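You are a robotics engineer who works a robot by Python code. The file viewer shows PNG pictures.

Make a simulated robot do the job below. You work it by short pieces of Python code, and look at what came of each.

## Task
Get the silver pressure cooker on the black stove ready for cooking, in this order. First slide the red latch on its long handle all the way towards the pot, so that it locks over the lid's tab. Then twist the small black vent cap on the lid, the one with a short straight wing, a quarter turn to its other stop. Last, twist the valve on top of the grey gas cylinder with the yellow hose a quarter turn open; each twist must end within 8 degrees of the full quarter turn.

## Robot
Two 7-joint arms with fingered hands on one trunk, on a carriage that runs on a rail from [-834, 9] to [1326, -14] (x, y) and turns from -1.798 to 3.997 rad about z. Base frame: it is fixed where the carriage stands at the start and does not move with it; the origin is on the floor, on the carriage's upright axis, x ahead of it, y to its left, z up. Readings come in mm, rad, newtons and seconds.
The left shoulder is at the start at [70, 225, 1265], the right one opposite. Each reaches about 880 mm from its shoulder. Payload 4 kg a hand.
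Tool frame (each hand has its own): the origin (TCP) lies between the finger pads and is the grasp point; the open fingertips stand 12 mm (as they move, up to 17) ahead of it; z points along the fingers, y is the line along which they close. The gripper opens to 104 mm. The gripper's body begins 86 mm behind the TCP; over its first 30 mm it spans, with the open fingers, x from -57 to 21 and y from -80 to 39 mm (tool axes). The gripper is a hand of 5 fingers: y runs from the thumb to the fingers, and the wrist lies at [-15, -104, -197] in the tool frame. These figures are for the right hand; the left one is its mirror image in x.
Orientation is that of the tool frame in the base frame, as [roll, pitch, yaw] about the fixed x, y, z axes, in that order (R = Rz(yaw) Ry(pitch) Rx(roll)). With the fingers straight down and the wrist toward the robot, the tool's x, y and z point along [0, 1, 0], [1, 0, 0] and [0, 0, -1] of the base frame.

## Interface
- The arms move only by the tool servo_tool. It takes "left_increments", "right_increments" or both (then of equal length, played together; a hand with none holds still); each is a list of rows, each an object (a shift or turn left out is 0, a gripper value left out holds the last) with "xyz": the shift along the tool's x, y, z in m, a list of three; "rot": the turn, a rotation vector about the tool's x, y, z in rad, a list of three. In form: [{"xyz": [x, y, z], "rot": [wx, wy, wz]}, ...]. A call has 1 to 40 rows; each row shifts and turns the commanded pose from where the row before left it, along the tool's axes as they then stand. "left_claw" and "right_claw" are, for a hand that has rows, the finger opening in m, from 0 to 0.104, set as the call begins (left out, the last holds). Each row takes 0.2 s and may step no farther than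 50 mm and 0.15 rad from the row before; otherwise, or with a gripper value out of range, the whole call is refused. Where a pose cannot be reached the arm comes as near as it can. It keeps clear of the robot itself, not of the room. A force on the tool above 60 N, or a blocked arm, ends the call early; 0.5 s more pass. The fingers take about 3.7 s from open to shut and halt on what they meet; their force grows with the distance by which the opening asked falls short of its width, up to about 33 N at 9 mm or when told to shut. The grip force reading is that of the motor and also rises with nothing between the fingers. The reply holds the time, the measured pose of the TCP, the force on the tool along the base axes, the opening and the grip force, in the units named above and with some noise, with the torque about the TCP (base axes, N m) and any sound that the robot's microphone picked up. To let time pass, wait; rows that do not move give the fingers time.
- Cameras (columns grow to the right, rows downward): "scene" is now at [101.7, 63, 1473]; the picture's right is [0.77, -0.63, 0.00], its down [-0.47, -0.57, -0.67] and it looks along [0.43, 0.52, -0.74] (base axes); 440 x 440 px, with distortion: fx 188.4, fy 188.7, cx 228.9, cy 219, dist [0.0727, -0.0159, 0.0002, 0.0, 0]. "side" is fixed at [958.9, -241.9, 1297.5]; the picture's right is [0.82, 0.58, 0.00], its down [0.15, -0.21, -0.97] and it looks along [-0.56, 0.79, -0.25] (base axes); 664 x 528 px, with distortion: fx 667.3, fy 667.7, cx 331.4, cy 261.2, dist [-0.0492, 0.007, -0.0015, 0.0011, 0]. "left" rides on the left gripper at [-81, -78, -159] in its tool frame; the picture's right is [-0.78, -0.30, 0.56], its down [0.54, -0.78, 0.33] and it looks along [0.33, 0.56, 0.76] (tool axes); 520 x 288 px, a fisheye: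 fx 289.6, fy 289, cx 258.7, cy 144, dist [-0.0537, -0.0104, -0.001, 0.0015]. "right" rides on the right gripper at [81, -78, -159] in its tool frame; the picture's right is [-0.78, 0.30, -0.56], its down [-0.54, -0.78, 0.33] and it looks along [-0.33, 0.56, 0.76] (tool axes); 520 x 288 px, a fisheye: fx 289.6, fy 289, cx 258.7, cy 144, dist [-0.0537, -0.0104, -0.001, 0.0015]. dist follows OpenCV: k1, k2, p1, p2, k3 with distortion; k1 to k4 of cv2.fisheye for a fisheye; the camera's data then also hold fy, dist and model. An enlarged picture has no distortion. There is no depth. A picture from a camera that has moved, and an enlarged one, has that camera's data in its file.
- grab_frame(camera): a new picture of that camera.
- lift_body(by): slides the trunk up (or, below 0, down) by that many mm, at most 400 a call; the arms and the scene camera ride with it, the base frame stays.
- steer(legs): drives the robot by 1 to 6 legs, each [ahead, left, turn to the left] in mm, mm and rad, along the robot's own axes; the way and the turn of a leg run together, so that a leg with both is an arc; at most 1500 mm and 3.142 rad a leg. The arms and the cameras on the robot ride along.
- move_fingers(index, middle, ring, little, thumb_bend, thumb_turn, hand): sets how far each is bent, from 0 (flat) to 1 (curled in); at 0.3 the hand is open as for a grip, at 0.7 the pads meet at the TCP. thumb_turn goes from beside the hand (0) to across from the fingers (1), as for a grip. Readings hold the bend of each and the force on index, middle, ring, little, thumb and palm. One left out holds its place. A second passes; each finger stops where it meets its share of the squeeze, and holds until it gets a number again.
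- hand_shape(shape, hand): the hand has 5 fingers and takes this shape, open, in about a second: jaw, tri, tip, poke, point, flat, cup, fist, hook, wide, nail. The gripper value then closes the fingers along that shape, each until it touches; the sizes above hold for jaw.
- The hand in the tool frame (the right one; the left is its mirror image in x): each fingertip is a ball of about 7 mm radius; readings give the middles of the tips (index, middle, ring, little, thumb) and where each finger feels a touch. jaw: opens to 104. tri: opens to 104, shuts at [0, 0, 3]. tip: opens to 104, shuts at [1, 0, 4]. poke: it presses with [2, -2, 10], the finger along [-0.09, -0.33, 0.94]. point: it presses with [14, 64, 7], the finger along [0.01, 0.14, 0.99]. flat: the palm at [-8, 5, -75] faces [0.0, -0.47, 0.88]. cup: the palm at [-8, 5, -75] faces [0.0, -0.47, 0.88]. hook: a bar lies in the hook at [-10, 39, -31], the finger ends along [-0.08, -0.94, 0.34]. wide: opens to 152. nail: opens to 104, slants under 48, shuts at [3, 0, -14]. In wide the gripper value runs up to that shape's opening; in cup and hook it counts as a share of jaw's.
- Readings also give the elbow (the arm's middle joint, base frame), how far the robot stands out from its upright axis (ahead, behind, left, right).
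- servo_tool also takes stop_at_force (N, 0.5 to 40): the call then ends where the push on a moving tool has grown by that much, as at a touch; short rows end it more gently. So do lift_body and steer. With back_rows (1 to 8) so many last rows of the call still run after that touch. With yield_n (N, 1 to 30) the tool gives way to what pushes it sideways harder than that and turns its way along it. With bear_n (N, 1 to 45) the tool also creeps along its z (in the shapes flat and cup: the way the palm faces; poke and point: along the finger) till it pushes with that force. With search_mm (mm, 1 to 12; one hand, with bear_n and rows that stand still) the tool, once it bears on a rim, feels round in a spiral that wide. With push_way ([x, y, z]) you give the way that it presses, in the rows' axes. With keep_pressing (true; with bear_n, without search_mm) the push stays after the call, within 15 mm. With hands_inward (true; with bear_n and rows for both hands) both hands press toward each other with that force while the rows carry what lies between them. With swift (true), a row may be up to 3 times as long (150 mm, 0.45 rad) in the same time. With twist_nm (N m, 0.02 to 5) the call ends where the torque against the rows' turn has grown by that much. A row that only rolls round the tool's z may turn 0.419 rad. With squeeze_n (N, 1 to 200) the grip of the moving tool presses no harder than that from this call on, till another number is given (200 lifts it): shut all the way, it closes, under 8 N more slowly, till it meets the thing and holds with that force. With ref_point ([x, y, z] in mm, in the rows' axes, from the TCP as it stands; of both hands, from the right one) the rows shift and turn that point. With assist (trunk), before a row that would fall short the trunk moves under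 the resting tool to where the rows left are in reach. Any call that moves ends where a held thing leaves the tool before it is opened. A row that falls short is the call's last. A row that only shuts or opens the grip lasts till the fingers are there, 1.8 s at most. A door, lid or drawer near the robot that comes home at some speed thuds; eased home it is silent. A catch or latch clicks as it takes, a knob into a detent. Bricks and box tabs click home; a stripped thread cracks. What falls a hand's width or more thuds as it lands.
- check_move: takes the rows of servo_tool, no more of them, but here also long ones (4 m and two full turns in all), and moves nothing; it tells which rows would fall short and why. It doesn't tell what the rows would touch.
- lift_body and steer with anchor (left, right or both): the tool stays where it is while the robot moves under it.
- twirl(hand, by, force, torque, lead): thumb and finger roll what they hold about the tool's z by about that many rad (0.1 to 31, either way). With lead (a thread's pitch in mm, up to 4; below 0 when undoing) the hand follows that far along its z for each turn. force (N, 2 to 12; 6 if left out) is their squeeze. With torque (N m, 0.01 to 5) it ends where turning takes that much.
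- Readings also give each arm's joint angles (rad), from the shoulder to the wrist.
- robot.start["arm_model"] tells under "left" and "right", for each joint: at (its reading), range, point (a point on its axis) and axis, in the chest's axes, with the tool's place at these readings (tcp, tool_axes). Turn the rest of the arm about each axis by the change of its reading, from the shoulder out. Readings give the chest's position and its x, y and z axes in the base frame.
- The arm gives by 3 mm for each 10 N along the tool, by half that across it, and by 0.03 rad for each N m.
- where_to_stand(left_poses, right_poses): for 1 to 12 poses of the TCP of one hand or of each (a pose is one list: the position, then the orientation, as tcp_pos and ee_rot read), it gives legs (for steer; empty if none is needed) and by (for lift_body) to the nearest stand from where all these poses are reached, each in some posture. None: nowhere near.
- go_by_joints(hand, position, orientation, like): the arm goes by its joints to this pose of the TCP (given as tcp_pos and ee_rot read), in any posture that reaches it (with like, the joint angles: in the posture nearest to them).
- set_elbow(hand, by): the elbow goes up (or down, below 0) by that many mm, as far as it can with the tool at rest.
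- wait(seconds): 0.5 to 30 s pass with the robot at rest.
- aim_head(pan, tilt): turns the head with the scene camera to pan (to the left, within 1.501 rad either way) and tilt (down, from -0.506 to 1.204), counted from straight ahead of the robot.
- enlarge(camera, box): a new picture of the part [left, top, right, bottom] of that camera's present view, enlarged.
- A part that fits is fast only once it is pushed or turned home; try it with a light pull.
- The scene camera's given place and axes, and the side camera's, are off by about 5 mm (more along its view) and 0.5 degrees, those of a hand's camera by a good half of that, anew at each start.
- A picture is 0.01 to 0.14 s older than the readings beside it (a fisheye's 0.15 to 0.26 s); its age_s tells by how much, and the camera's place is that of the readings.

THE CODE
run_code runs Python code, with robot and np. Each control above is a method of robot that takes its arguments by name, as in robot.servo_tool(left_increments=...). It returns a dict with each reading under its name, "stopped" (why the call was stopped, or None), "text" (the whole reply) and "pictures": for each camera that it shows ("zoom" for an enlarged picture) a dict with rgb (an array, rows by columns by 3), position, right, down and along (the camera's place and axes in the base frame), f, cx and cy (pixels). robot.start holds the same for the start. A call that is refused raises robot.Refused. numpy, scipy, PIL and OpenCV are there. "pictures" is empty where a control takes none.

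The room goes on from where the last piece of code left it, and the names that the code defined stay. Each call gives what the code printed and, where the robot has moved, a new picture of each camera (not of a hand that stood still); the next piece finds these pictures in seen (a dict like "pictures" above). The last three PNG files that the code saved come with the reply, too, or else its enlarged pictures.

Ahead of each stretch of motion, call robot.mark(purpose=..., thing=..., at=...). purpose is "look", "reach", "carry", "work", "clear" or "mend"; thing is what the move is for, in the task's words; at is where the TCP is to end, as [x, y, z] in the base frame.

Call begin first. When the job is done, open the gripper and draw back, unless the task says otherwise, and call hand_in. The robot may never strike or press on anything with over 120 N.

Request:
begin()

```text
The code runs in /workdir/runs/start0.
time_s: 0.0
left_tcp_pos: [386.1, 491.0, 1289.5]
left_ee_rot: [3.142, 0.001, 1.572]
left_contact_force: [0.2, 0.3, -0.8]
left_torque: [0.05, -0.05, 0.0]
left_width: 103.8
left_finger_force: 0.0
left_shape: jaw
left_bend: [0.3, 0.3, 0.3, 0.3, 0.3, 0.97]
left_finger forces: [0.0, 0.0, 0.1, 0.0, 0.0, 0.0]
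left_fingertips: [[-5.9, 57.2, 3.1], [11.0, 59.0, 4.1], [27.6, 60.3, -0.1], [43.1, 56.7, -18.9], [-0.1, -58.0, 2.1]]
left_joint angles: [-0.185, 1.471, 1.035, 1.904, 1.574, -1.784, 0.253]
left_elbow: [77.0, 565.8, 1247.3]
right_tcp_pos: [523.2, 98.1, 1285.2]
right_ee_rot: [3.14, 0.0, 1.569]
right_contact_force: [-0.7, -0.1, 0.6]
right_torque: [0.02, 0.01, 0.01]
right_width: 103.8
right_finger_force: 0.1
right_shape: jaw
right_bend: [0.3, 0.3, 0.3, 0.3, 0.3, 0.97]
right_finger forces: [0.0, 0.0, 0.0, 0.0, 0.1, 0.0]
right_fingertips: [[5.6, 58.4, 2.6], [-10.8, 58.7, 3.2], [-28.2, 59.3, -0.6], [-43.6, 56.6, -18.3], [-0.2, -58.9, 2.2]]
right_joint angles: [1.972, 0.058, -1.382, 1.482, -1.833, 1.717, -1.759]
right_elbow: [381.5, -229.4, 1401.8]
trunk travel left (down, up): [-760.0, 180.0]
robot x, y, heading: [-1.4, 0.1, 0.001]
stands out: [1547.0, 1056.0, 626.0, 288.0]
chest position: [-0.7, 0.1, 1264.8]
chest axes: [[1.0, 0.0, 0.0], [0.0, 1.0, 0.0], [0.0, 0.0, 1.0]]
head pan, tilt: [0.885, 0.834]
at 0 s; pictures: scene, right, left, side
```

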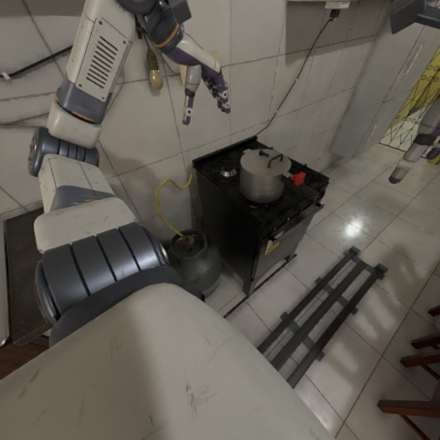

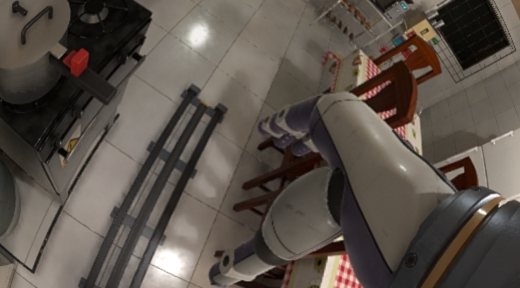

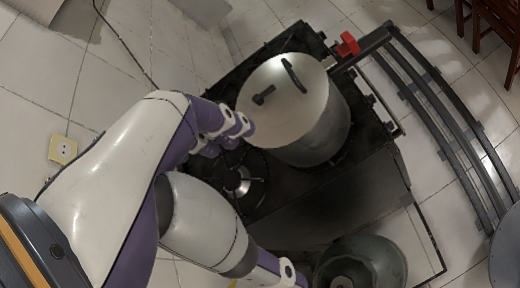

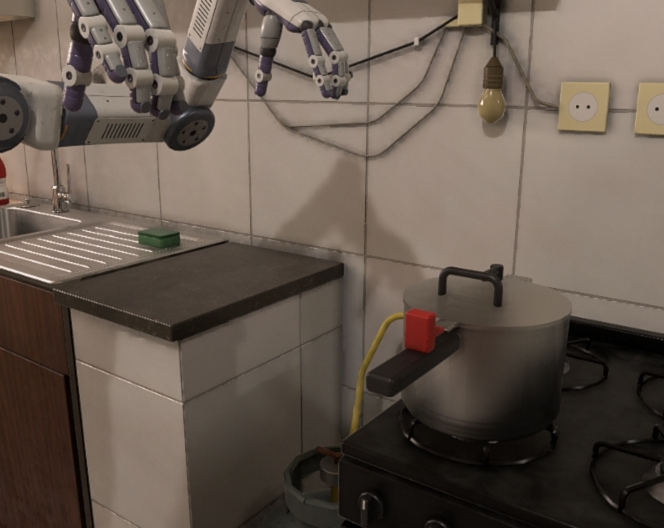

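```python
import json
print(robot.start.keys())
for k,v in robot.start['pictures'].items():
    print(k,{a:(b if a!='rgb' else b.shape) for a,b in v.items()})
print(json.dumps(robot.start['arm_model'],default=lambda x:x.tolist()))
from PIL import Image
def zoom(cam,box,name):
    r=robot.enlarge(camera=cam,box=box)
    p=r['pictures']['zoom']
    Image.fromarray(p['rgb']).save(name)
    print(name,{a:(b if a!='rgb' else b.shape) for a,b in p.items()})
    return p
zs1=zoom('side',[350,240,590,430],'zs1.png')
zc1=zoom('scene',[225,130,325,220],'zc1.png')
zl1=zoom('left',[220,10,400,150],'zl1.png')
```

```text
dict_keys(['stopped', 'text', 'time_s', 'left_tcp_pos', 'left_ee_rot', 'left_contact_force', 'left_torque', 'left_width', 'left_finger_force', 'left_shape', 'left_bend', 'left_finger forces', 'left_fingertips', 'left_joint angles', 'left_elbow', 'right_tcp_pos', 'right_ee_rot', 'right_contact_force', 'right_torque', 'right_width', 'right_finger_force', 'right_shape', 'right_bend', 'right_finger forces', 'right_fingertips', 'right_joint angles', 'right_elbow', 'trunk travel left (down, up)', 'robot x, y, heading', 'stands out', 'chest position', 'chest axes', 'head pan, tilt', 'pictures', 'arm_model'])
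scene {'position': array([ 101.7,   63. , 1473. ]), 'right': array([ 0.7733, -0.634 ,  0.    ]), 'down': array([-0.4693, -0.5724, -0.6723]), 'along': array([ 0.4263,  0.5199, -0.7402]), 'f': 188.4, 'cx': 228.9, 'cy': 219.0, 'fy': 188.7, 'dist': array([ 0.0727, -0.0159,  0.0002,  0.    ,  0.    ]), 'model': 'radial', 'age_s': 0.034, 'rgb': (440, 440, 3)}
right {'position': array([ 446.1,  179.1, 1444.6]), 'right': array([ 0.2967, -0.7754,  0.5575]), 'down': array([-0.7763, -0.5359, -0.3321]), 'along': array([ 0.5562, -0.3342, -0.7608]), 'f': 289.6, 'cx': 258.7, 'cy': 144.0, 'fy': 289.0, 'dist': array([-0.0537, -0.0104, -0.001 ,  0.0015]), 'model': 'fisheye', 'age_s': 0.229, 'rgb': (288, 520, 3)}
left {'position': array([ 308.3,  409.9, 1447.8]), 'right': array([-0.2949, -0.7771, -0.5561]), 'down': array([-0.7773,  0.5335, -0.3333]), 'along': array([ 0.5557,  0.3339, -0.7614]), 'f': 289.6, 'cx': 258.7, 'cy': 144.0, 'fy': 289.0, 'dist': array([-0.0537, -0.0104, -0.001 ,  0.0015]), 'model': 'fisheye', 'age_s': 0.187, 'rgb': (288, 520, 3)}
side {'position': array([ 958.9, -241.9, 1297.5]), 'right': array([0.8168, 0.577 , 0.    ]), 'down': array([ 0.1453, -0.2056, -0.9678]), 'along': array([-0.5584,  0.7905, -0.2518]), 'f': 667.3, 'cx': 331.4, 'cy': 261.2, 'fy': 667.7, 'dist': array([-0.0492,  0.007 , -0.0015,  0.0011,  0.    ]), 'model': 'radial', 'age_s': 0.021, 'rgb': (528, 664, 3)}
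{"left": {"at": [-0.18413, 1.47166, 1.03568, 1.90346, 1.57359, -1.78442, 0.25237], "range": [[-1.15192, 2.96706], [-0.40143, 2.56563], [-2.56563, 2.56563], [0.03491, 2.51327], [-2.86234, 2.86234], [-2.00713, 2.00713], [-3.00197, 3.00197]], "point": [[70.0, 155.0, 0.0], [70.0, 225.0, 0.0], [68.1, 326.5, -9.9], [77.0, 565.0, -18.1], [145.2, 559.4, 60.6], [281.9, 506.2, 221.4], [315.0, 506.1, 177.5]], "axis": [[0.0, -1.0, 0.0], [0.9831, 0.0, -0.1831], [0.0181, -0.9951, 0.0973], [0.7527, -0.0504, -0.6564], [-0.6279, 0.2445, -0.7389], [-0.1999, -0.9682, -0.1505], [-0.6019, 0.0001, 0.7986]], "slides": [false, false, false, false, false, false, false], "tcp": [386.3, 491.2, 24.1], "tool_axes": [[0.0004, 1.0, 0.0002], [1.0, -0.0004, 0.0001], [0.0001, 0.0002, -1.0]]}, "right": {"at": [1.97135, 0.05725, -1.38248, 1.48266, -1.83225, 1.71688, -1.75877], "range": [[-1.15192, 2.96706], [-0.40143, 2.56563], [-2.56563, 2.56563], [0.03491, 2.51327], [-2.86234, 2.86234], [-2.00713, 2.00713], [-3.00197, 3.00197]], "point": [[70.0, -155.0, 0.0], [70.0, -225.0, 0.0], [163.7, -230.8, 39.7], [382.1, -224.8, 136.3], [406.6, -128.2, 167.0], [419.6, 83.3, 216.6], [452.7, 83.3, 172.7]], "axis": [[0.0, -1.0, 0.0], [0.39, 0.0, -0.9208], [0.9193, -0.0571, 0.3894], [-0.393, -0.1869, 0.9003], [0.0597, 0.9719, 0.2279], [-0.7848, 0.1868, -0.5909], [0.6016, 0.0004, -0.7988]], "slides": [false, false, false, false, false, false, false], "tcp": [523.9, 98.4, 19.3], "tool_axes": [[-0.0004, 1.0, 0.0003], [1.0, 0.0004, -0.0003], [-0.0003, 0.0003, -1.0]]}}
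zs1.png {'position': array([ 958.9, -241.9, 1297.5]), 'right': array([0.8168, 0.577 , 0.    ]), 'down': array([ 0.1453, -0.2056, -0.9678]), 'along': array([-0.5584,  0.7905, -0.2518]), 'f': 1820.7, 'cx': -49.7, 'cy': 57.7, 'age_s': 0.021, 'rgb': (524, 664, 3)}
zc1.png {'position': array([ 101.7,   63. , 1473. ]), 'right': array([ 0.7733, -0.634 ,  0.    ]), 'down': array([-0.4693, -0.5724, -0.6723]), 'along': array([ 0.4263,  0.5199, -0.7402]), 'f': 842.9, 'cx': 17.4, 'cy': 413.4, 'age_s': 0.034, 'rgb': (440, 440, 3)}
zl1.png {'position': array([ 308.3,  409.9, 1447.8]), 'right': array([-0.2949, -0.7771, -0.5561]), 'down': array([-0.7773,  0.5335, -0.3333]), 'along': array([ 0.5557,  0.3339, -0.7614]), 'f': 694.1, 'cx': 102.2, 'cy': 450.3, 'age_s': 0.187, 'rgb': (520, 520, 3)}
at 0 s; pictures: zs1.png, zc1.png, zl1.png
```

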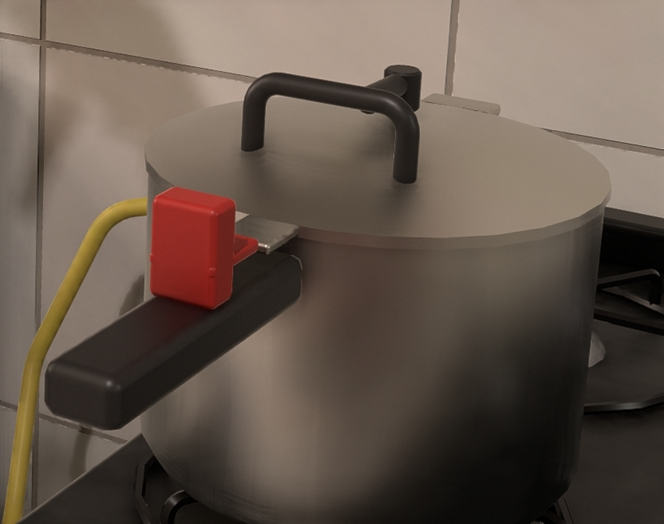

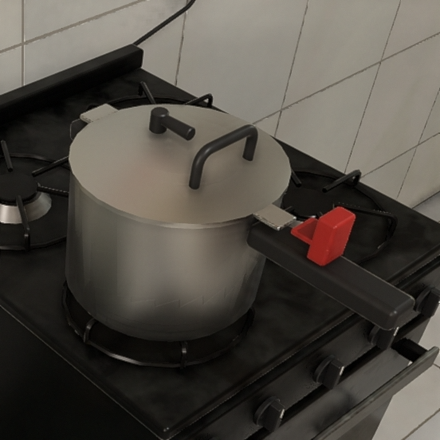

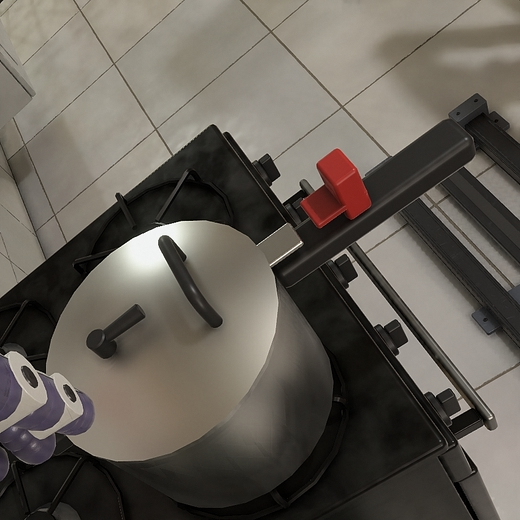

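```python
zc2=zoom('scene',[160,210,230,280],'zc2.png')
zs2=zoom('side',[270,420,390,528],'zs2.png')
zl2=zoom('left',[300,218,420,288],'zl2.png')
```

```text
zc2.png {'position': array([ 101.7,   63. , 1473. ]), 'right': array([ 0.7733, -0.634 ,  0.    ]), 'down': array([-0.4693, -0.5724, -0.6723]), 'along': array([ 0.4263,  0.5199, -0.7402]), 'f': 1193.0, 'cx': 432.5, 'cy': 56.9, 'age_s': 0.034, 'rgb': (440, 440, 3)}
zs2.png {'position': array([ 958.9, -241.9, 1297.5]), 'right': array([0.8168, 0.577 , 0.    ]), 'down': array([ 0.1453, -0.2056, -0.9678]), 'along': array([-0.5584,  0.7905, -0.2518]), 'f': 3172.0, 'cx': 339.1, 'cy': -757.2, 'age_s': 0.021, 'rgb': (524, 664, 3)}
zl2.png {'position': array([ 308.3,  409.9, 1447.8]), 'right': array([-0.2949, -0.7771, -0.5561]), 'down': array([-0.7773,  0.5335, -0.3333]), 'along': array([ 0.5557,  0.3339, -0.7614]), 'f': 891.8, 'cx': -131.8, 'cy': -149.8, 'age_s': 0.187, 'rgb': (520, 520, 3)}
at 0 s; pictures: zc2.png, zs2.png, zl2.png
```

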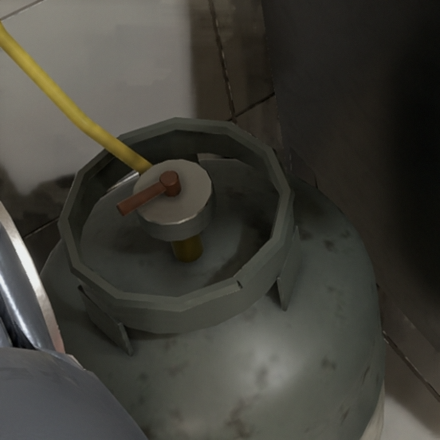

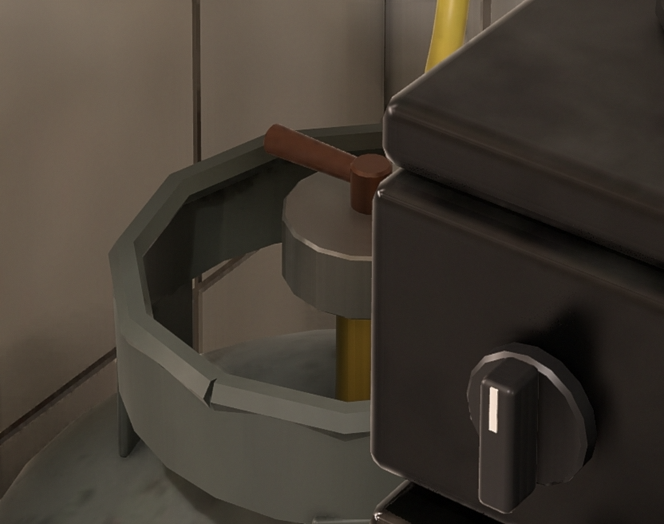

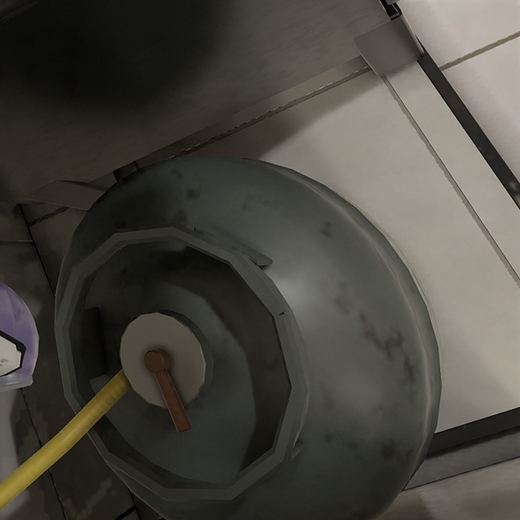

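```python
zs3=zoom('side',[360,295,475,405],'zs3.png')
zc3=zoom('scene',[270,155,325,210],'zc3.png')
zr3=zoom('right',[30,20,130,120],'zr3.png')
```

```text
zs3.png {'position': array([ 958.9, -241.9, 1297.5]), 'right': array([0.8168, 0.577 , 0.    ]), 'down': array([ 0.1453, -0.2056, -0.9678]), 'along': array([-0.5584,  0.7905, -0.2518]), 'f': 3155.2, 'cx': -76.6, 'cy': -159.8, 'age_s': 0.021, 'rgb': (524, 664, 3)}
zc3.png {'position': array([ 101.7,   63. , 1473. ]), 'right': array([ 0.7733, -0.634 ,  0.    ]), 'down': array([-0.4693, -0.5724, -0.6723]), 'along': array([ 0.4263,  0.5199, -0.7402]), 'f': 1524.4, 'cx': -326.8, 'cy': 511.4, 'age_s': 0.034, 'rgb': (440, 440, 3)}
zr3.png {'position': array([ 446.1,  179.1, 1444.6]), 'right': array([ 0.2967, -0.7754,  0.5575]), 'down': array([-0.7763, -0.5359, -0.3321]), 'along': array([ 0.5562, -0.3342, -0.7608]), 'f': 690.2, 'cx': 853.8, 'cy': 523.1, 'age_s': 0.229, 'rgb': (520, 520, 3)}
at 0 s; pictures: zs3.png, zc3.png, zr3.png
```

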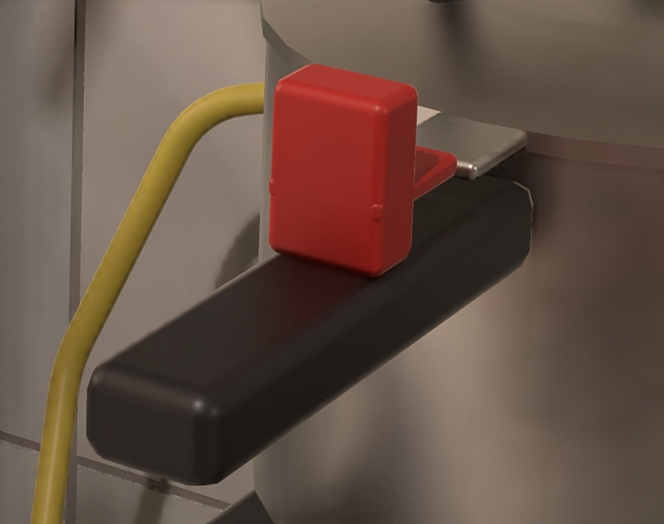

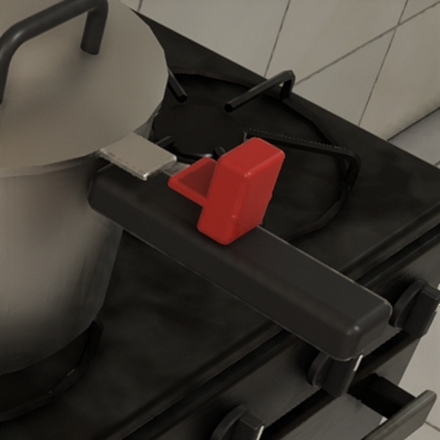

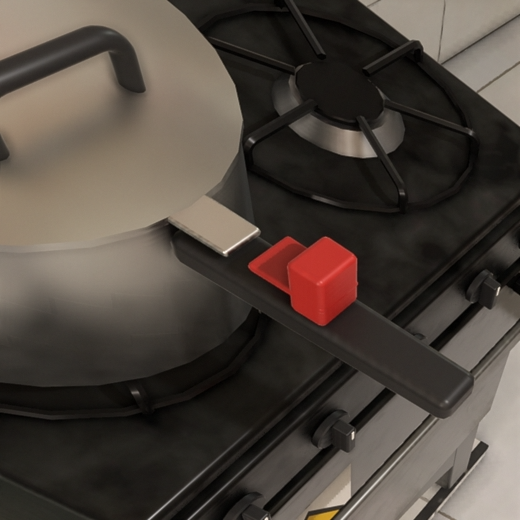

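```python
zs4=zoom('side',[430,240,540,330],'zs4.png')
zc4=zoom('scene',[240,135,295,190],'zc4.png')
zl4=zoom('left',[240,50,320,120],'zl4.png')
```

```text
zs4.png {'position': array([ 958.9, -241.9, 1297.5]), 'right': array([0.8168, 0.577 , 0.    ]), 'down': array([ 0.1453, -0.2056, -0.9678]), 'along': array([-0.5584,  0.7905, -0.2518]), 'f': 3864.8, 'cx': -560.4, 'cy': 122.5, 'age_s': 0.021, 'rgb': (524, 664, 3)}
zc4.png {'position': array([ 101.7,   63. , 1473. ]), 'right': array([ 0.7733, -0.634 ,  0.    ]), 'down': array([-0.4693, -0.5724, -0.6723]), 'along': array([ 0.4263,  0.5199, -0.7402]), 'f': 1522.1, 'cx': -88.6, 'cy': 670.0, 'age_s': 0.034, 'rgb': (440, 440, 3)}
zl4.png {'position': array([ 308.3,  409.9, 1447.8]), 'right': array([-0.2949, -0.7771, -0.5561]), 'down': array([-0.7773,  0.5335, -0.3333]), 'along': array([ 0.5557,  0.3339, -0.7614]), 'f': 1779.2, 'cx': 119.7, 'cy': 641.8, 'age_s': 0.187, 'rgb': (520, 520, 3)}
at 0 s; pictures: zs4.png, zc4.png, zl4.png
```

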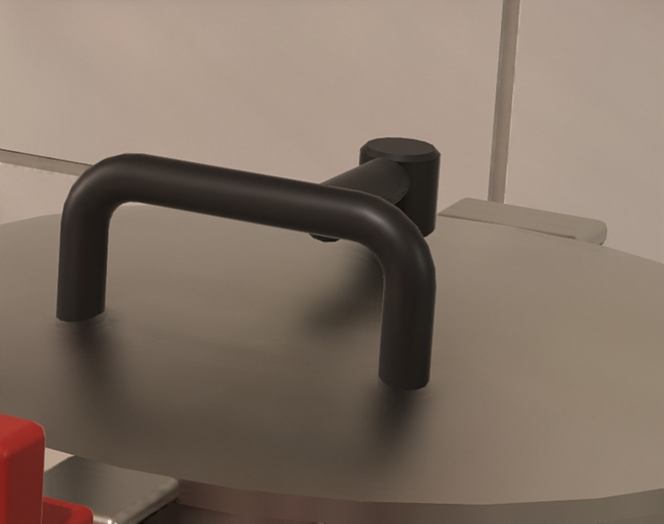

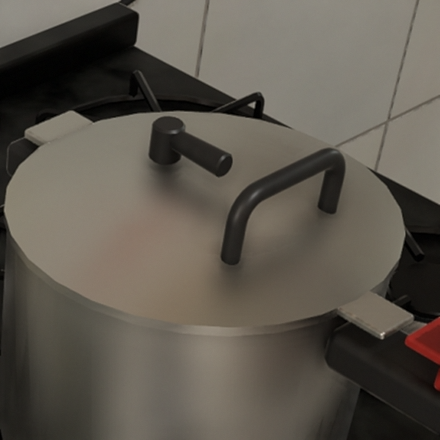

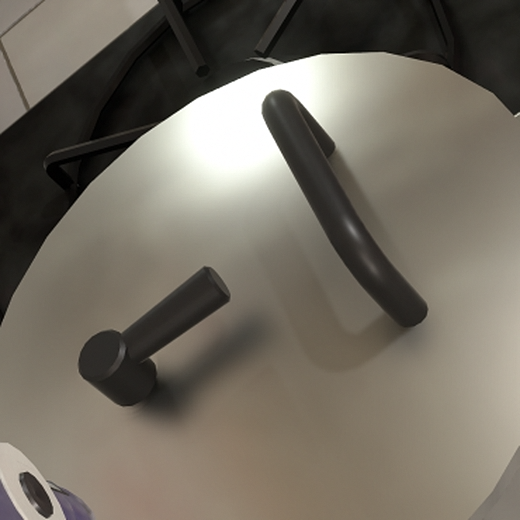

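```python
np.set_printoptions(precision=3,suppress=True,linewidth=160)
def ray(p,uv):
    d=p['right']*(uv[0]-p['cx'])/p['f']+p['down']*(uv[1]-p['cy'])/p.get('fy',p['f'])+p['along']
    return np.array(p['position'],float),d/np.linalg.norm(d)
def tri(*obs):
    A=np.zeros((3,3));b=np.zeros(3);rs=[]
    for p,uv in obs:
        o,d=ray(p,uv);M=np.eye(3)-np.outer(d,d);A+=M;b+=M@o;rs.append((o,M))
    x=np.linalg.solve(A,b)
    return x,np.array([np.linalg.norm(M@(x-o)) for o,M in rs])
def proj(p,X):
    v=np.array(X,float)-p['position']
    z=v@p['along']
    return np.array([p['cx']+p['f']*(v@p['right'])/z,p['cy']+p.get('fy',p['f'])*(v@p['down'])/z])
def onz(p,uv,z):
    o,d=ray(p,uv);return o+d*(z-o[2])/d[2]
print('cap top',*tri((zs4,(400,148)),(zc4,(168,125)),(zl4,(101,354))))
print('wing tip',*tri((zc4,(224,165)),(zl4,(216,283))))
print('handle foot 1',*tri((zs4,(80,316)),(zc4,(230,259))))
print('handle foot 2',*tri((zs4,(404,382)),(zc4,(327,208))))
print('latch top',*tri((zs3,(346,85)),(zc3,(252,157)),(zr3,(323,260)),(zl1,(335,166))))
print('handle end top',*tri((zs3,(150,385)),(zc3,(371,318)),(zr3,(458,390)),(zl1,(457,134))))
print('tab end',*tri((zc3,(160,166)),(zr3,(242,241)),(zl1,(296,234))))
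print('tongue end',*tri((zc3,(189,169)),(zr3,(269,251)),(zl1,(310,215))))
print('valve top',*tri((zs2,(371,163)),(zc2,(169,178)),(zl2,(154,360))))
print('valve tip',*tri((zs2,(272,140)),(zc2,(120,209)),(zl2,(183,429))))
```

```text
cap top [ 662.797  541.771 1083.527] [3.21  2.358 0.971]
wing tip [ 663.245  503.246 1079.963] [0.959 0.959]
handle foot 1 [ 626.941  460.487 1059.478] [2.807 2.807]
handle foot 2 [ 697.655  460.046 1059.512] [3.544 3.544]
latch top [ 662.041  341.51  1076.201] [3.296 1.842 0.812 2.166]
handle end top [ 660.943  265.116 1033.782] [4.043 2.467 1.517 2.686]
tab end [ 663.105  384.578 1047.122] [2.262 2.054 1.805]
tongue end [ 663.365  370.319 1053.614] [1.874 1.609 1.499]
valve top [318.842 691.863 625.759] [3.646 1.55  2.274]
valve tip [269.533 694.134 619.093] [5.008 2.517 2.575]
at 0 s; pictures: none, as the robot has not moved
```

```python
zc5=zoom('scene',[130,130,340,320],'zc5.png')
zs5=zoom('side',[150,220,500,528],'zs5.png')
zl5=zoom('left',[180,100,460,288],'zl5.png')
```

```text
zc5.png {'position': array([ 101.7,   63. , 1473. ]), 'right': array([ 0.773, -0.634,  0.   ]), 'down': array([-0.469, -0.572, -0.672]), 'along': array([ 0.426,  0.52 , -0.74 ]), 'f': 402.9, 'cx': 207.5, 'cy': 207.7, 'age_s': 0.034, 'rgb': (440, 440, 3)}
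zs5.png {'position': array([ 958.9, -241.9, 1297.5]), 'right': array([0.817, 0.577, 0.   ]), 'down': array([ 0.145, -0.206, -0.968]), 'along': array([-0.558,  0.79 , -0.252]), 'f': 1120.9, 'cx': 343.3, 'cy': 69.2, 'age_s': 0.021, 'rgb': (524, 664, 3)}
zl5.png {'position': array([ 308.3,  409.9, 1447.8]), 'right': array([-0.295, -0.777, -0.556]), 'down': array([-0.777,  0.533, -0.333]), 'along': array([ 0.556,  0.334, -0.761]), 'f': 388.7, 'cx': 121.3, 'cy': 154.6, 'age_s': 0.187, 'rgb': (520, 520, 3)}
at 0 s; pictures: zc5.png, zs5.png, zl5.png
```

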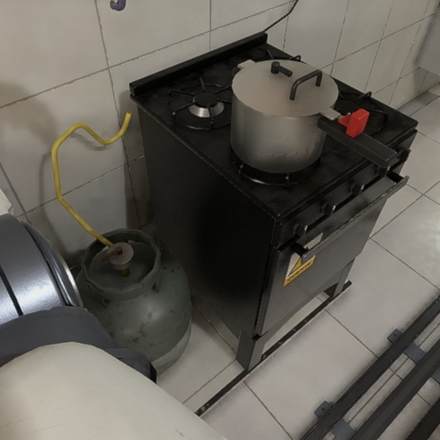

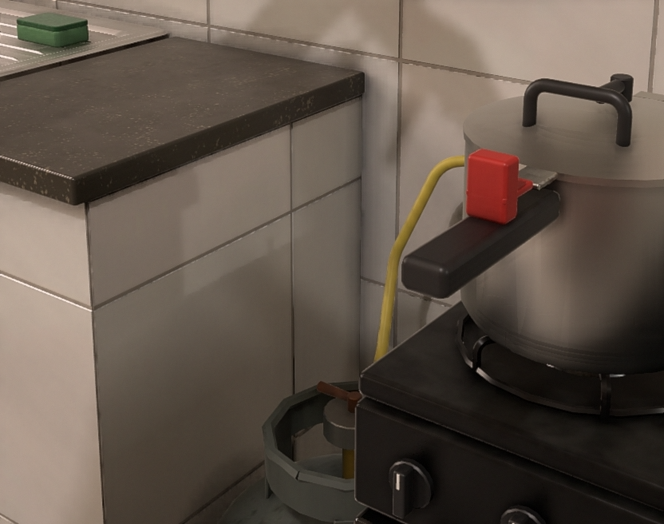

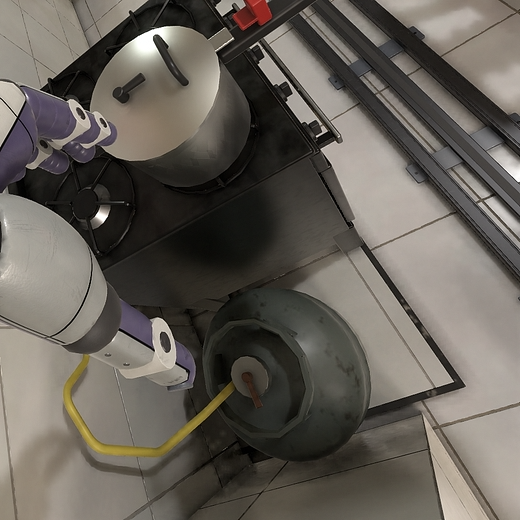

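```python
zc6=zoom('scene',[150,30,250,130],'zc6.png')
zs6=zoom('side',[230,0,380,120],'zs6.png')
zs7=zoom('side',[40,0,210,130],'zs7.png')
from scipy.spatial.transform import Rotation as Rot
def Rm(rpy): return Rot.from_euler('xyz',rpy).as_matrix()
def tips(r,h):
    return np.array(r[h+'_tcp_pos'])+np.array(r[h+'_fingertips'])@Rm(r[h+'_ee_rot']).T
from PIL import ImageDraw
def overlay(p,pts,name,rad=None,col=(0,255,0),scale=1):
    im=Image.fromarray(p['rgb']).convert('RGB')
    if scale!=1: im=im.resize((int(im.width*scale),int(im.height*scale)),Image.LANCZOS)
    d=ImageDraw.Draw(im)
    for X in pts:
        u=(proj(p,X)+0.5)*scale-0.5
        r=2 if rad is None else scale*p['f']*rad/((np.array(X)-p['position'])@p['along'])
        d.ellipse([u[0]-r,u[1]-r,u[0]+r,u[1]+r],outline=col)
    im.save(name)
overlay(zc6,tips(robot.start,'left'),'zc6.png',7,scale=2)
overlay(zs6,tips(robot.start,'left'),'zs6.png',7)
overlay(zs7,tips(robot.start,'right'),'zs7.png',7)
```

```text
zc6.png {'position': array([ 101.7,   63. , 1473. ]), 'right': array([ 0.773, -0.634,  0.   ]), 'down': array([-0.469, -0.572, -0.672]), 'along': array([ 0.426,  0.52 , -0.74 ]), 'f': 847.6, 'cx': 346.2, 'cy': 818.1, 'age_s': 0.034, 'rgb': (440, 440, 3)}
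zs6.png {'position': array([ 958.9, -241.9, 1297.5]), 'right': array([0.817, 0.577, 0.   ]), 'down': array([ 0.145, -0.206, -0.968]), 'along': array([-0.558,  0.79 , -0.252]), 'f': 2874.0, 'cx': 447.1, 'cy': 1132.0, 'age_s': 0.021, 'rgb': (524, 664, 3)}
zs7.png {'position': array([ 958.9, -241.9, 1297.5]), 'right': array([0.817, 0.577, 0.   ]), 'down': array([ 0.145, -0.206, -0.968]), 'along': array([-0.558,  0.79 , -0.252]), 'f': 2536.9, 'cx': 1127.3, 'cy': 1015.5, 'age_s': 0.021, 'rgb': (524, 664, 3)}
at 0 s; pictures: zc6.png, zs6.png, zs7.png
```

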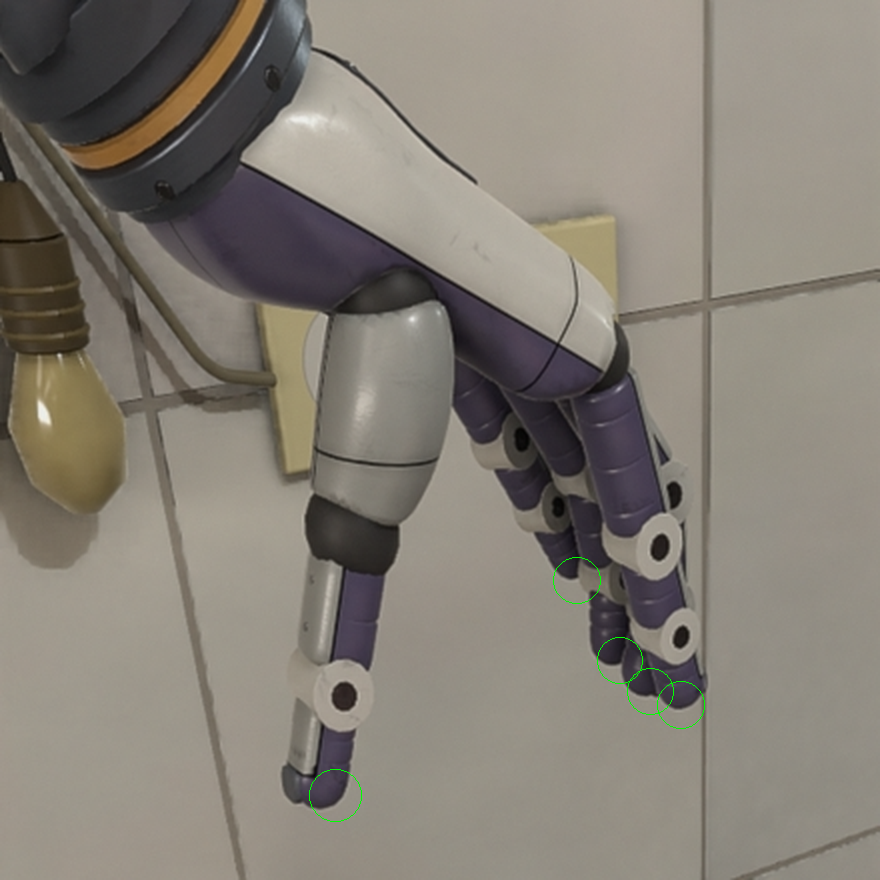

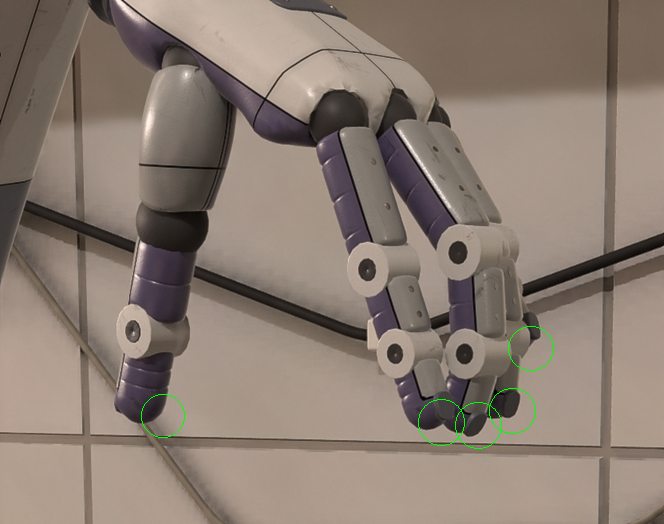

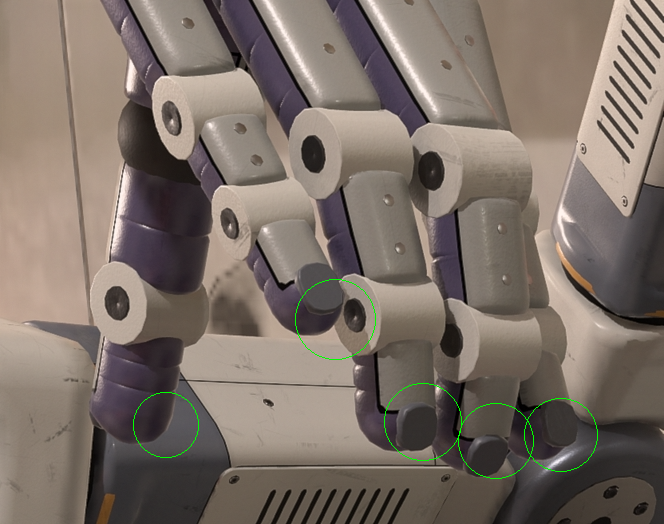

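```python
from scipy.optimize import least_squares
TL=tips(robot.start,'left');TR=tips(robot.start,'right')
camof={}
for n in list(globals()):
    if len(n)==3 and n[0]=='z' and n[2].isdigit(): globals()[n]['cam']={'s':'side','c':'scene','l':'left','r':'right'}[n[1]]
feat={
'cap':[(zs4,(400,148)),(zc4,(168,125)),(zl4,(101,354))],
'wing':[(zc4,(224,165)),(zl4,(216,283))],
'f1':[(zs4,(80,315)),(zc4,(230,259))],
'f2':[(zs4,(404,382)),(zc4,(327,208)),(zr3,(133,86))],
'latch':[(zs3,(346,85)),(zc3,(252,157)),(zr3,(323,260)),(zl1,(335,166))],
'hend':[(zs3,(150,385)),(zc3,(371,318)),(zr3,(458,390)),(zl1,(457,134))],
'tab':[(zc3,(160,166)),(zr3,(242,241)),(zl1,(296,234))],
'tabc':[(zs3,(471,168)),(zr3,(259,230)),(zc3,(176,157)),(zl1,(289,224))],
'tongue':[(zc3,(189,169)),(zr3,(269,251)),(zl1,(310,215))],
'valve':[(zs2,(371,163)),(zc2,(169,178)),(zl2,(154,360))],
'vtip':[(zs2,(272,140)),(zc2,(120,209)),(zl2,(183,429))],
'notch':[(zs2,(210,392)),(zc2,(239,284)),(zl2,(283,314))],
}
known=[(zc6,(161,391),TL[4]),(zc6,(339.5,342.5),TL[0]),(zs6,(141,399),TL[4]),(zs6,(423,406),TL[0]),(zs7,(136,409),TR[4]),(zs7,(391,413),TR[2])]
cams=['side','scene','left','right']
def corr(p,c):
    q=dict(p);B=np.array([p['right'],p['down'],p['along']]).T
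    q['position']=p['position']+B@c[:3]
    B2=B@Rot.from_rotvec(c[3:]).as_matrix()
    q['right'],q['down'],q['along']=B2.T
    return q
def BA(feat,known,verbose=True):
    names=list(feat)
    x0=np.concatenate([np.zeros(24)]+[tri(*feat[n])[0] for n in names])
    def res(x):
        C={c:x[6*i:6*i+6] for i,c in enumerate(cams)};out=[]
        for c in cams:
            s=1 if c in('side','scene') else .6
            out+=list(C[c][:3]/(np.array([3.5,3.5,6])*s))+list(C[c][3:]/(0.006*s))
        for i,n in enumerate(names):
            X=x[24+3*i:27+3*i]
            for p,uv in feat[n]:
                q=corr(p,C[p['cam']]);dist=(X-q['position'])@q['along']
                out+=list((proj(q,X)-uv)*dist/q['f']/0.8)
        for p,uv,X in known:
            q=corr(p,C[p['cam']]);dist=(X-q['position'])@q['along']
            out+=list((proj(q,X)-uv)*dist/q['f']/2.0)
        return np.array(out)
    s=least_squares(res,x0,x_scale=np.concatenate([np.tile([1,1,1,.002,.002,.002],4),np.ones(3*len(names))]))
    C={c:s.x[6*i:6*i+6] for i,c in enumerate(cams)}
    P={n:s.x[24+3*i:27+3*i] for i,n in enumerate(names)}
    cov=np.linalg.inv(s.jac.T@s.jac);sd=np.sqrt(np.diag(cov))
    if verbose:
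        print('cost',s.cost,len(s.fun))
        for c in C: print(c,C[c][:3],np.degrees(C[c][3:]))
        for i,n in enumerate(names): print(n,P[n].round(1),sd[24+3*i:27+3*i].round(1))
    return C,P
C,P=BA(feat,known)
def cc(p): return corr(p,C[p['cam']])
print('stove front left',*tri((cc(zs5),(361,374)),(cc(zc5),(277,216)),(cc(zl5),(316,149))))
print('counter front right', *tri((cc(zs5),(76,180)),(cc(zl5),(422,414))))
for z in (880,900,920):
    print(z,'counter fr',onz(cc(zs5),(76,180),z),'br',onz(cc(zs5),(364,73),z),'stove back left',onz(cc(zc5),(131,97),z))
print('hose top',*tri((cc(zs5),(440,166)),(cc(zc5),(56,147)),(cc(zl5),(100,449))))
print('hose mid',*tri((cc(zs5),(393,260)),(cc(zc5),(60,197)),(cc(zl5),(160,452))))
```

```text
cost 11.878005208677694 110
side [3.904 0.27  2.026] [-0.209  0.165 -0.074]
scene [ 0.527 -1.344  5.324] [-0.344  0.008  0.143]
left [0.994 0.815 1.432] [ 0.065  0.02  -0.018]
right [ 1.2    1.085 -2.444] [-0.042 -0.038  0.081]
cap [ 666.9  543.6 1077.9] [1.8 1.9 1.8]
wing [ 668.   504.8 1072. ] [2.7 2.1 2.5]
f1 [ 630.8  463.2 1054. ] [1.7 1.8 1.7]
f2 [ 701.3  461.9 1053.8] [1.9 1.9 1.8]
latch [ 664.8  342.8 1071.7] [1.8 1.5 1.6]
hend [ 663.4  266.  1029.5] [1.8 1.5 1.7]
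tab [ 664.4  385.1 1042.7] [2.1 1.6 2.1]
tabc [ 675.9  384.9 1042.5] [1.8 1.6 1.7]
tongue [ 664.5  370.8 1049.4] [2.1 1.6 2. ]
valve [321.1 695.8 616.8] [2.3 3.4 4.5]
vtip [271.5 698.2 610. ] [2.4 3.4 4.6]
notch [319.5 592.6 570.7] [2.3 2.9 4.6]
stove front left [542.532 377.925 866.931] [2.167 3.415 3.748]
counter front right [224.956 425.045 937.323] [22.244 22.244]
880 counter fr [ 88.136 513.541 880.   ] br [  90.847 1053.386  880.   ] stove back left [533.621 902.823 880.   ]
900 counter fr [130.027 477.468 900.   ] br [132.608 991.404 900.   ] stove back left [519.09  874.461 900.   ]
920 counter fr [171.918 441.394 920.   ] br [174.369 929.422 920.   ] stove back left [504.56  846.099 920.   ]
hose top [304.445 901.9   828.541] [2.624 4.689 6.472]
hose mid [263.698 867.734 705.705] [2.743 3.348 1.952]
at 0 s; pictures: none, as the robot has not moved
```

```python
print('counter base corner',onz(cc(zl5),(422,414),0))
zc7=zoom('scene',[0,180,130,380],'zc7.png');zc7['cam']='scene'
zl7=zoom('left',[340,230,480,288],'zl7.png');zl7['cam']='left'
AM=robot.start['arm_model']
def fk(h,q,full=False):
    m=AM[h];R=np.eye(3);t=np.zeros(3);pts=[]
    for i in range(7):
        p=np.array(m['point'][i]);a=np.array(m['axis'][i]);a=a/np.linalg.norm(a)
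        pts.append(R@p+t)
        Ri=Rot.from_rotvec(a*(q[i]-m['at'][i])).as_matrix()
        t=t+R@(p-Ri@p);R=R@Ri
    T=R@np.array(m['tcp'])+t;RT=R@np.array(m['tool_axes']).T
    return (T,RT,np.array(pts)) if full else (T,RT)
def Rz(a): return Rot.from_rotvec([0,0,a]).as_matrix()
def ik(h,pos,R,q0,chest,head=0,w=0.02):
    Rc=Rz(head);p=Rc.T@(np.array(pos)-chest);Rr=Rc.T@R
    lo,hi=np.array(AM[h]['range']).T
    def f(q):
        T,RT=fk(h,q)
        return np.concatenate([(T-p)/100,Rot.from_matrix(RT@Rr.T).as_rotvec()*2,w*(q-q0)])
    s=least_squares(f,np.clip(q0,lo+1e-3,hi-1e-3),bounds=(lo,hi))
    T,RT,pts=fk(h,s.x,True)
    return s.x,np.linalg.norm(T-p),np.linalg.norm(Rot.from_matrix(RT@Rr.T).as_rotvec()),pts@Rc.T+chest
def Rdown(yawdeg): # tool y heading in degrees
    return Rz(np.radians(yawdeg))@np.array([[0,1,0],[1,0,0],[0,0,-1.]]).T
q0=np.array(robot.start['left_joint angles'])
def rpy(R): return Rot.from_matrix(R).as_euler('xyz')
def pose(p,R): return [float(v) for v in list(p)+list(rpy(R))]
for bx in (0,150,300):
    q=q0;ch=np.array([bx,0,1265.])
    print('base',bx)
    for nm,p,y in [('latch',(665,343,1062),0),('cap',(667,520,1072),0),('cap45',(684,527,1072),45),('cap90',(691,544,1072),90),('cap',(667,520,1072),0),('cap-45',(650,527,1072),-45),('cap-90',(643,544,1072),-90)]:
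        q,e,er,pts=ik('left',p,Rdown(y),q,ch)
        print(nm,q.round(2),round(e,1),round(er,3),'elb',pts[3].round(),'wr',pts[5].round())
print(robot.where_to_stand(left_poses=[pose((665,343,1062),Rdown(0)),pose((667,520,1072),Rdown(0)),pose((691,544,1072),Rdown(90))])['text'])
print(robot.where_to_stand(left_poses=[pose((295,696,612),Rdown(90)),pose((321,670,612),Rdown(180))])['text'])
print(robot.where_to_stand(right_poses=[pose((295,696,612),Rdown(90)),pose((321,670,612),Rdown(180))])['text'])
print(robot.where_to_stand(left_poses=[pose((295,696,612),Rdown(-90)),pose((321,670,612),Rdown(0))])['text'])
print(robot.where_to_stand(left_poses=[pose((321,696,612),Rdown(30)),pose((321,696,612),Rdown(120))])['text'])
```

```text
counter base corner [113.918 499.765   0.   ]
zc7.png {'position': array([ 101.7,   63. , 1473. ]), 'right': array([ 0.773, -0.634,  0.   ]), 'down': array([-0.469, -0.572, -0.672]), 'along': array([ 0.426,  0.52 , -0.74 ]), 'f': 434.3, 'cx': 497.8, 'cy': 87.9, 'age_s': 0.034, 'rgb': (440, 440, 3)}
zl7.png {'position': array([ 308.3,  409.9, 1447.8]), 'right': array([-0.295, -0.777, -0.556]), 'down': array([-0.777,  0.533, -0.333]), 'along': array([ 0.556,  0.334, -0.761]), 'f': 564.3, 'cx': -170.0, 'cy': -55.0, 'age_s': 0.187, 'rgb': (520, 520, 3)}
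base 0
latch [-1.15  2.23  0.92  1.51  1.43 -0.74  0.71] 0.0 0.0 elb [ 278.  483. 1344.] wr [ 561.  358. 1259.]
cap [-1.15  2.12  0.85  1.11  1.95 -0.71 -0.04] 0.0 0.0 elb [ 249.  507. 1330.] wr [ 563.  535. 1269.]
cap45 [-1.08  2.34  0.61  1.12  1.54 -0.87  1.15] 0.0 0.0 elb [ 294.  461. 1365.] wr [ 600.  464. 1269.]
cap90 [-1.15  2.57  0.45  0.87  1.77 -1.18  1.74] 14.3 0.072 elb [ 342.  403. 1366.] wr [ 646.  439. 1272.]
cap [-1.15  2.12  0.85  1.11  1.95 -0.71 -0.04] 0.0 0.0 elb [ 249.  507. 1330.] wr [ 563.  535. 1269.]
cap-45 [-1.15  2.25  0.58  0.79  2.86 -1.05 -1.34] 9.8 0.054 elb [ 279.  483. 1340.] wr [ 571.  597. 1274.]
cap-90 [-1.15  2.31  0.51  0.7   2.86 -1.4  -2.02] 41.6 0.236 elb [ 294.  469. 1346.] wr [ 583.  596. 1293.]
base 150
latch [-0.92  1.83  0.82  2.09  1.14 -0.94  0.93] 0.0 0.0 elb [ 310.  550. 1316.] wr [ 561.  358. 1259.]
cap [-0.87  1.58  0.87  1.72  1.46 -0.94  0.19] 0.0 0.0 elb [ 243.  565. 1268.] wr [ 563.  535. 1269.]
cap45 [-0.94  1.77  0.86  1.77  1.05 -1.22  1.28] 0.0 0.0 elb [ 294.  555. 1303.] wr [ 600.  464. 1269.]
cap90 [-1.06  2.04  0.87  1.53  1.2  -1.58  1.96] 0.0 0.0 elb [ 373.  521. 1336.] wr [ 676.  440. 1269.]
cap [-0.97  1.58  0.97  1.72  1.46 -0.94  0.19] 0.0 0.0 elb [ 243.  565. 1267.] wr [ 563.  535. 1269.]
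cap-45 [-1.08  1.67  1.04  1.39  2.16 -1.14 -1.01] 0.0 0.0 elb [ 270.  562. 1280.] wr [ 587.  611. 1269.]
cap-90 [-1.15  1.99  0.85  0.92  2.52 -1.63 -1.93] 0.1 0.0 elb [ 363.  530. 1314.] wr [ 658.  648. 1269.]
base 300
latch [-0.39  1.11  0.6   2.51  1.07 -1.49  0.62] 4.9 0.026 elb [ 331.  535. 1129.] wr [ 569.  365. 1261.]
cap [-0.46  0.94  0.98  2.09  1.24 -1.54 -0.02] 0.0 0.0 elb [ 297.  509. 1091.] wr [ 563.  535. 1269.]
cap45 [-0.32  1.02  0.72  2.21  0.74 -1.75  0.85] 0.0 0.0 elb [ 332.  522. 1103.] wr [ 600.  464. 1269.]
cap90 [-0.07  1.39  0.21  2.06  0.83 -2.01  1.82] 0.1 0.0 elb [ 386.  560. 1206.] wr [ 676.  440. 1269.]
cap [-0.31  0.87  0.94  2.09  1.17 -1.65 -0.06] 0.0 0.0 elb [ 319.  496. 1065.] wr [ 563.  535. 1269.]
cap-45 [-0.2   0.96  0.89  1.8   1.58 -1.85 -0.83] 0.0 0.0 elb [ 346.  512. 1083.] wr [ 587.  611. 1269.]
cap-90 [-0.17  1.25  0.58  1.49  1.9  -2.01 -1.56] 0.0 0.0 elb [ 370.  551. 1166.] wr [ 658.  648. 1269.]
legs: [[150.0, -1.6, 0.0]]
by: 0.0
legs: [[85.4, -0.9, 0.0]]
by: -300.0
legs: [[150.0, -1.6, 0.0], [0.0, 0.0, 1.571]]
by: -400.0
legs: [[150.0, -1.6, 0.0]]
by: -400.0
legs: []
by: -300.0
at 0 s; pictures: scene, side, zc7.png, zl7.png
```

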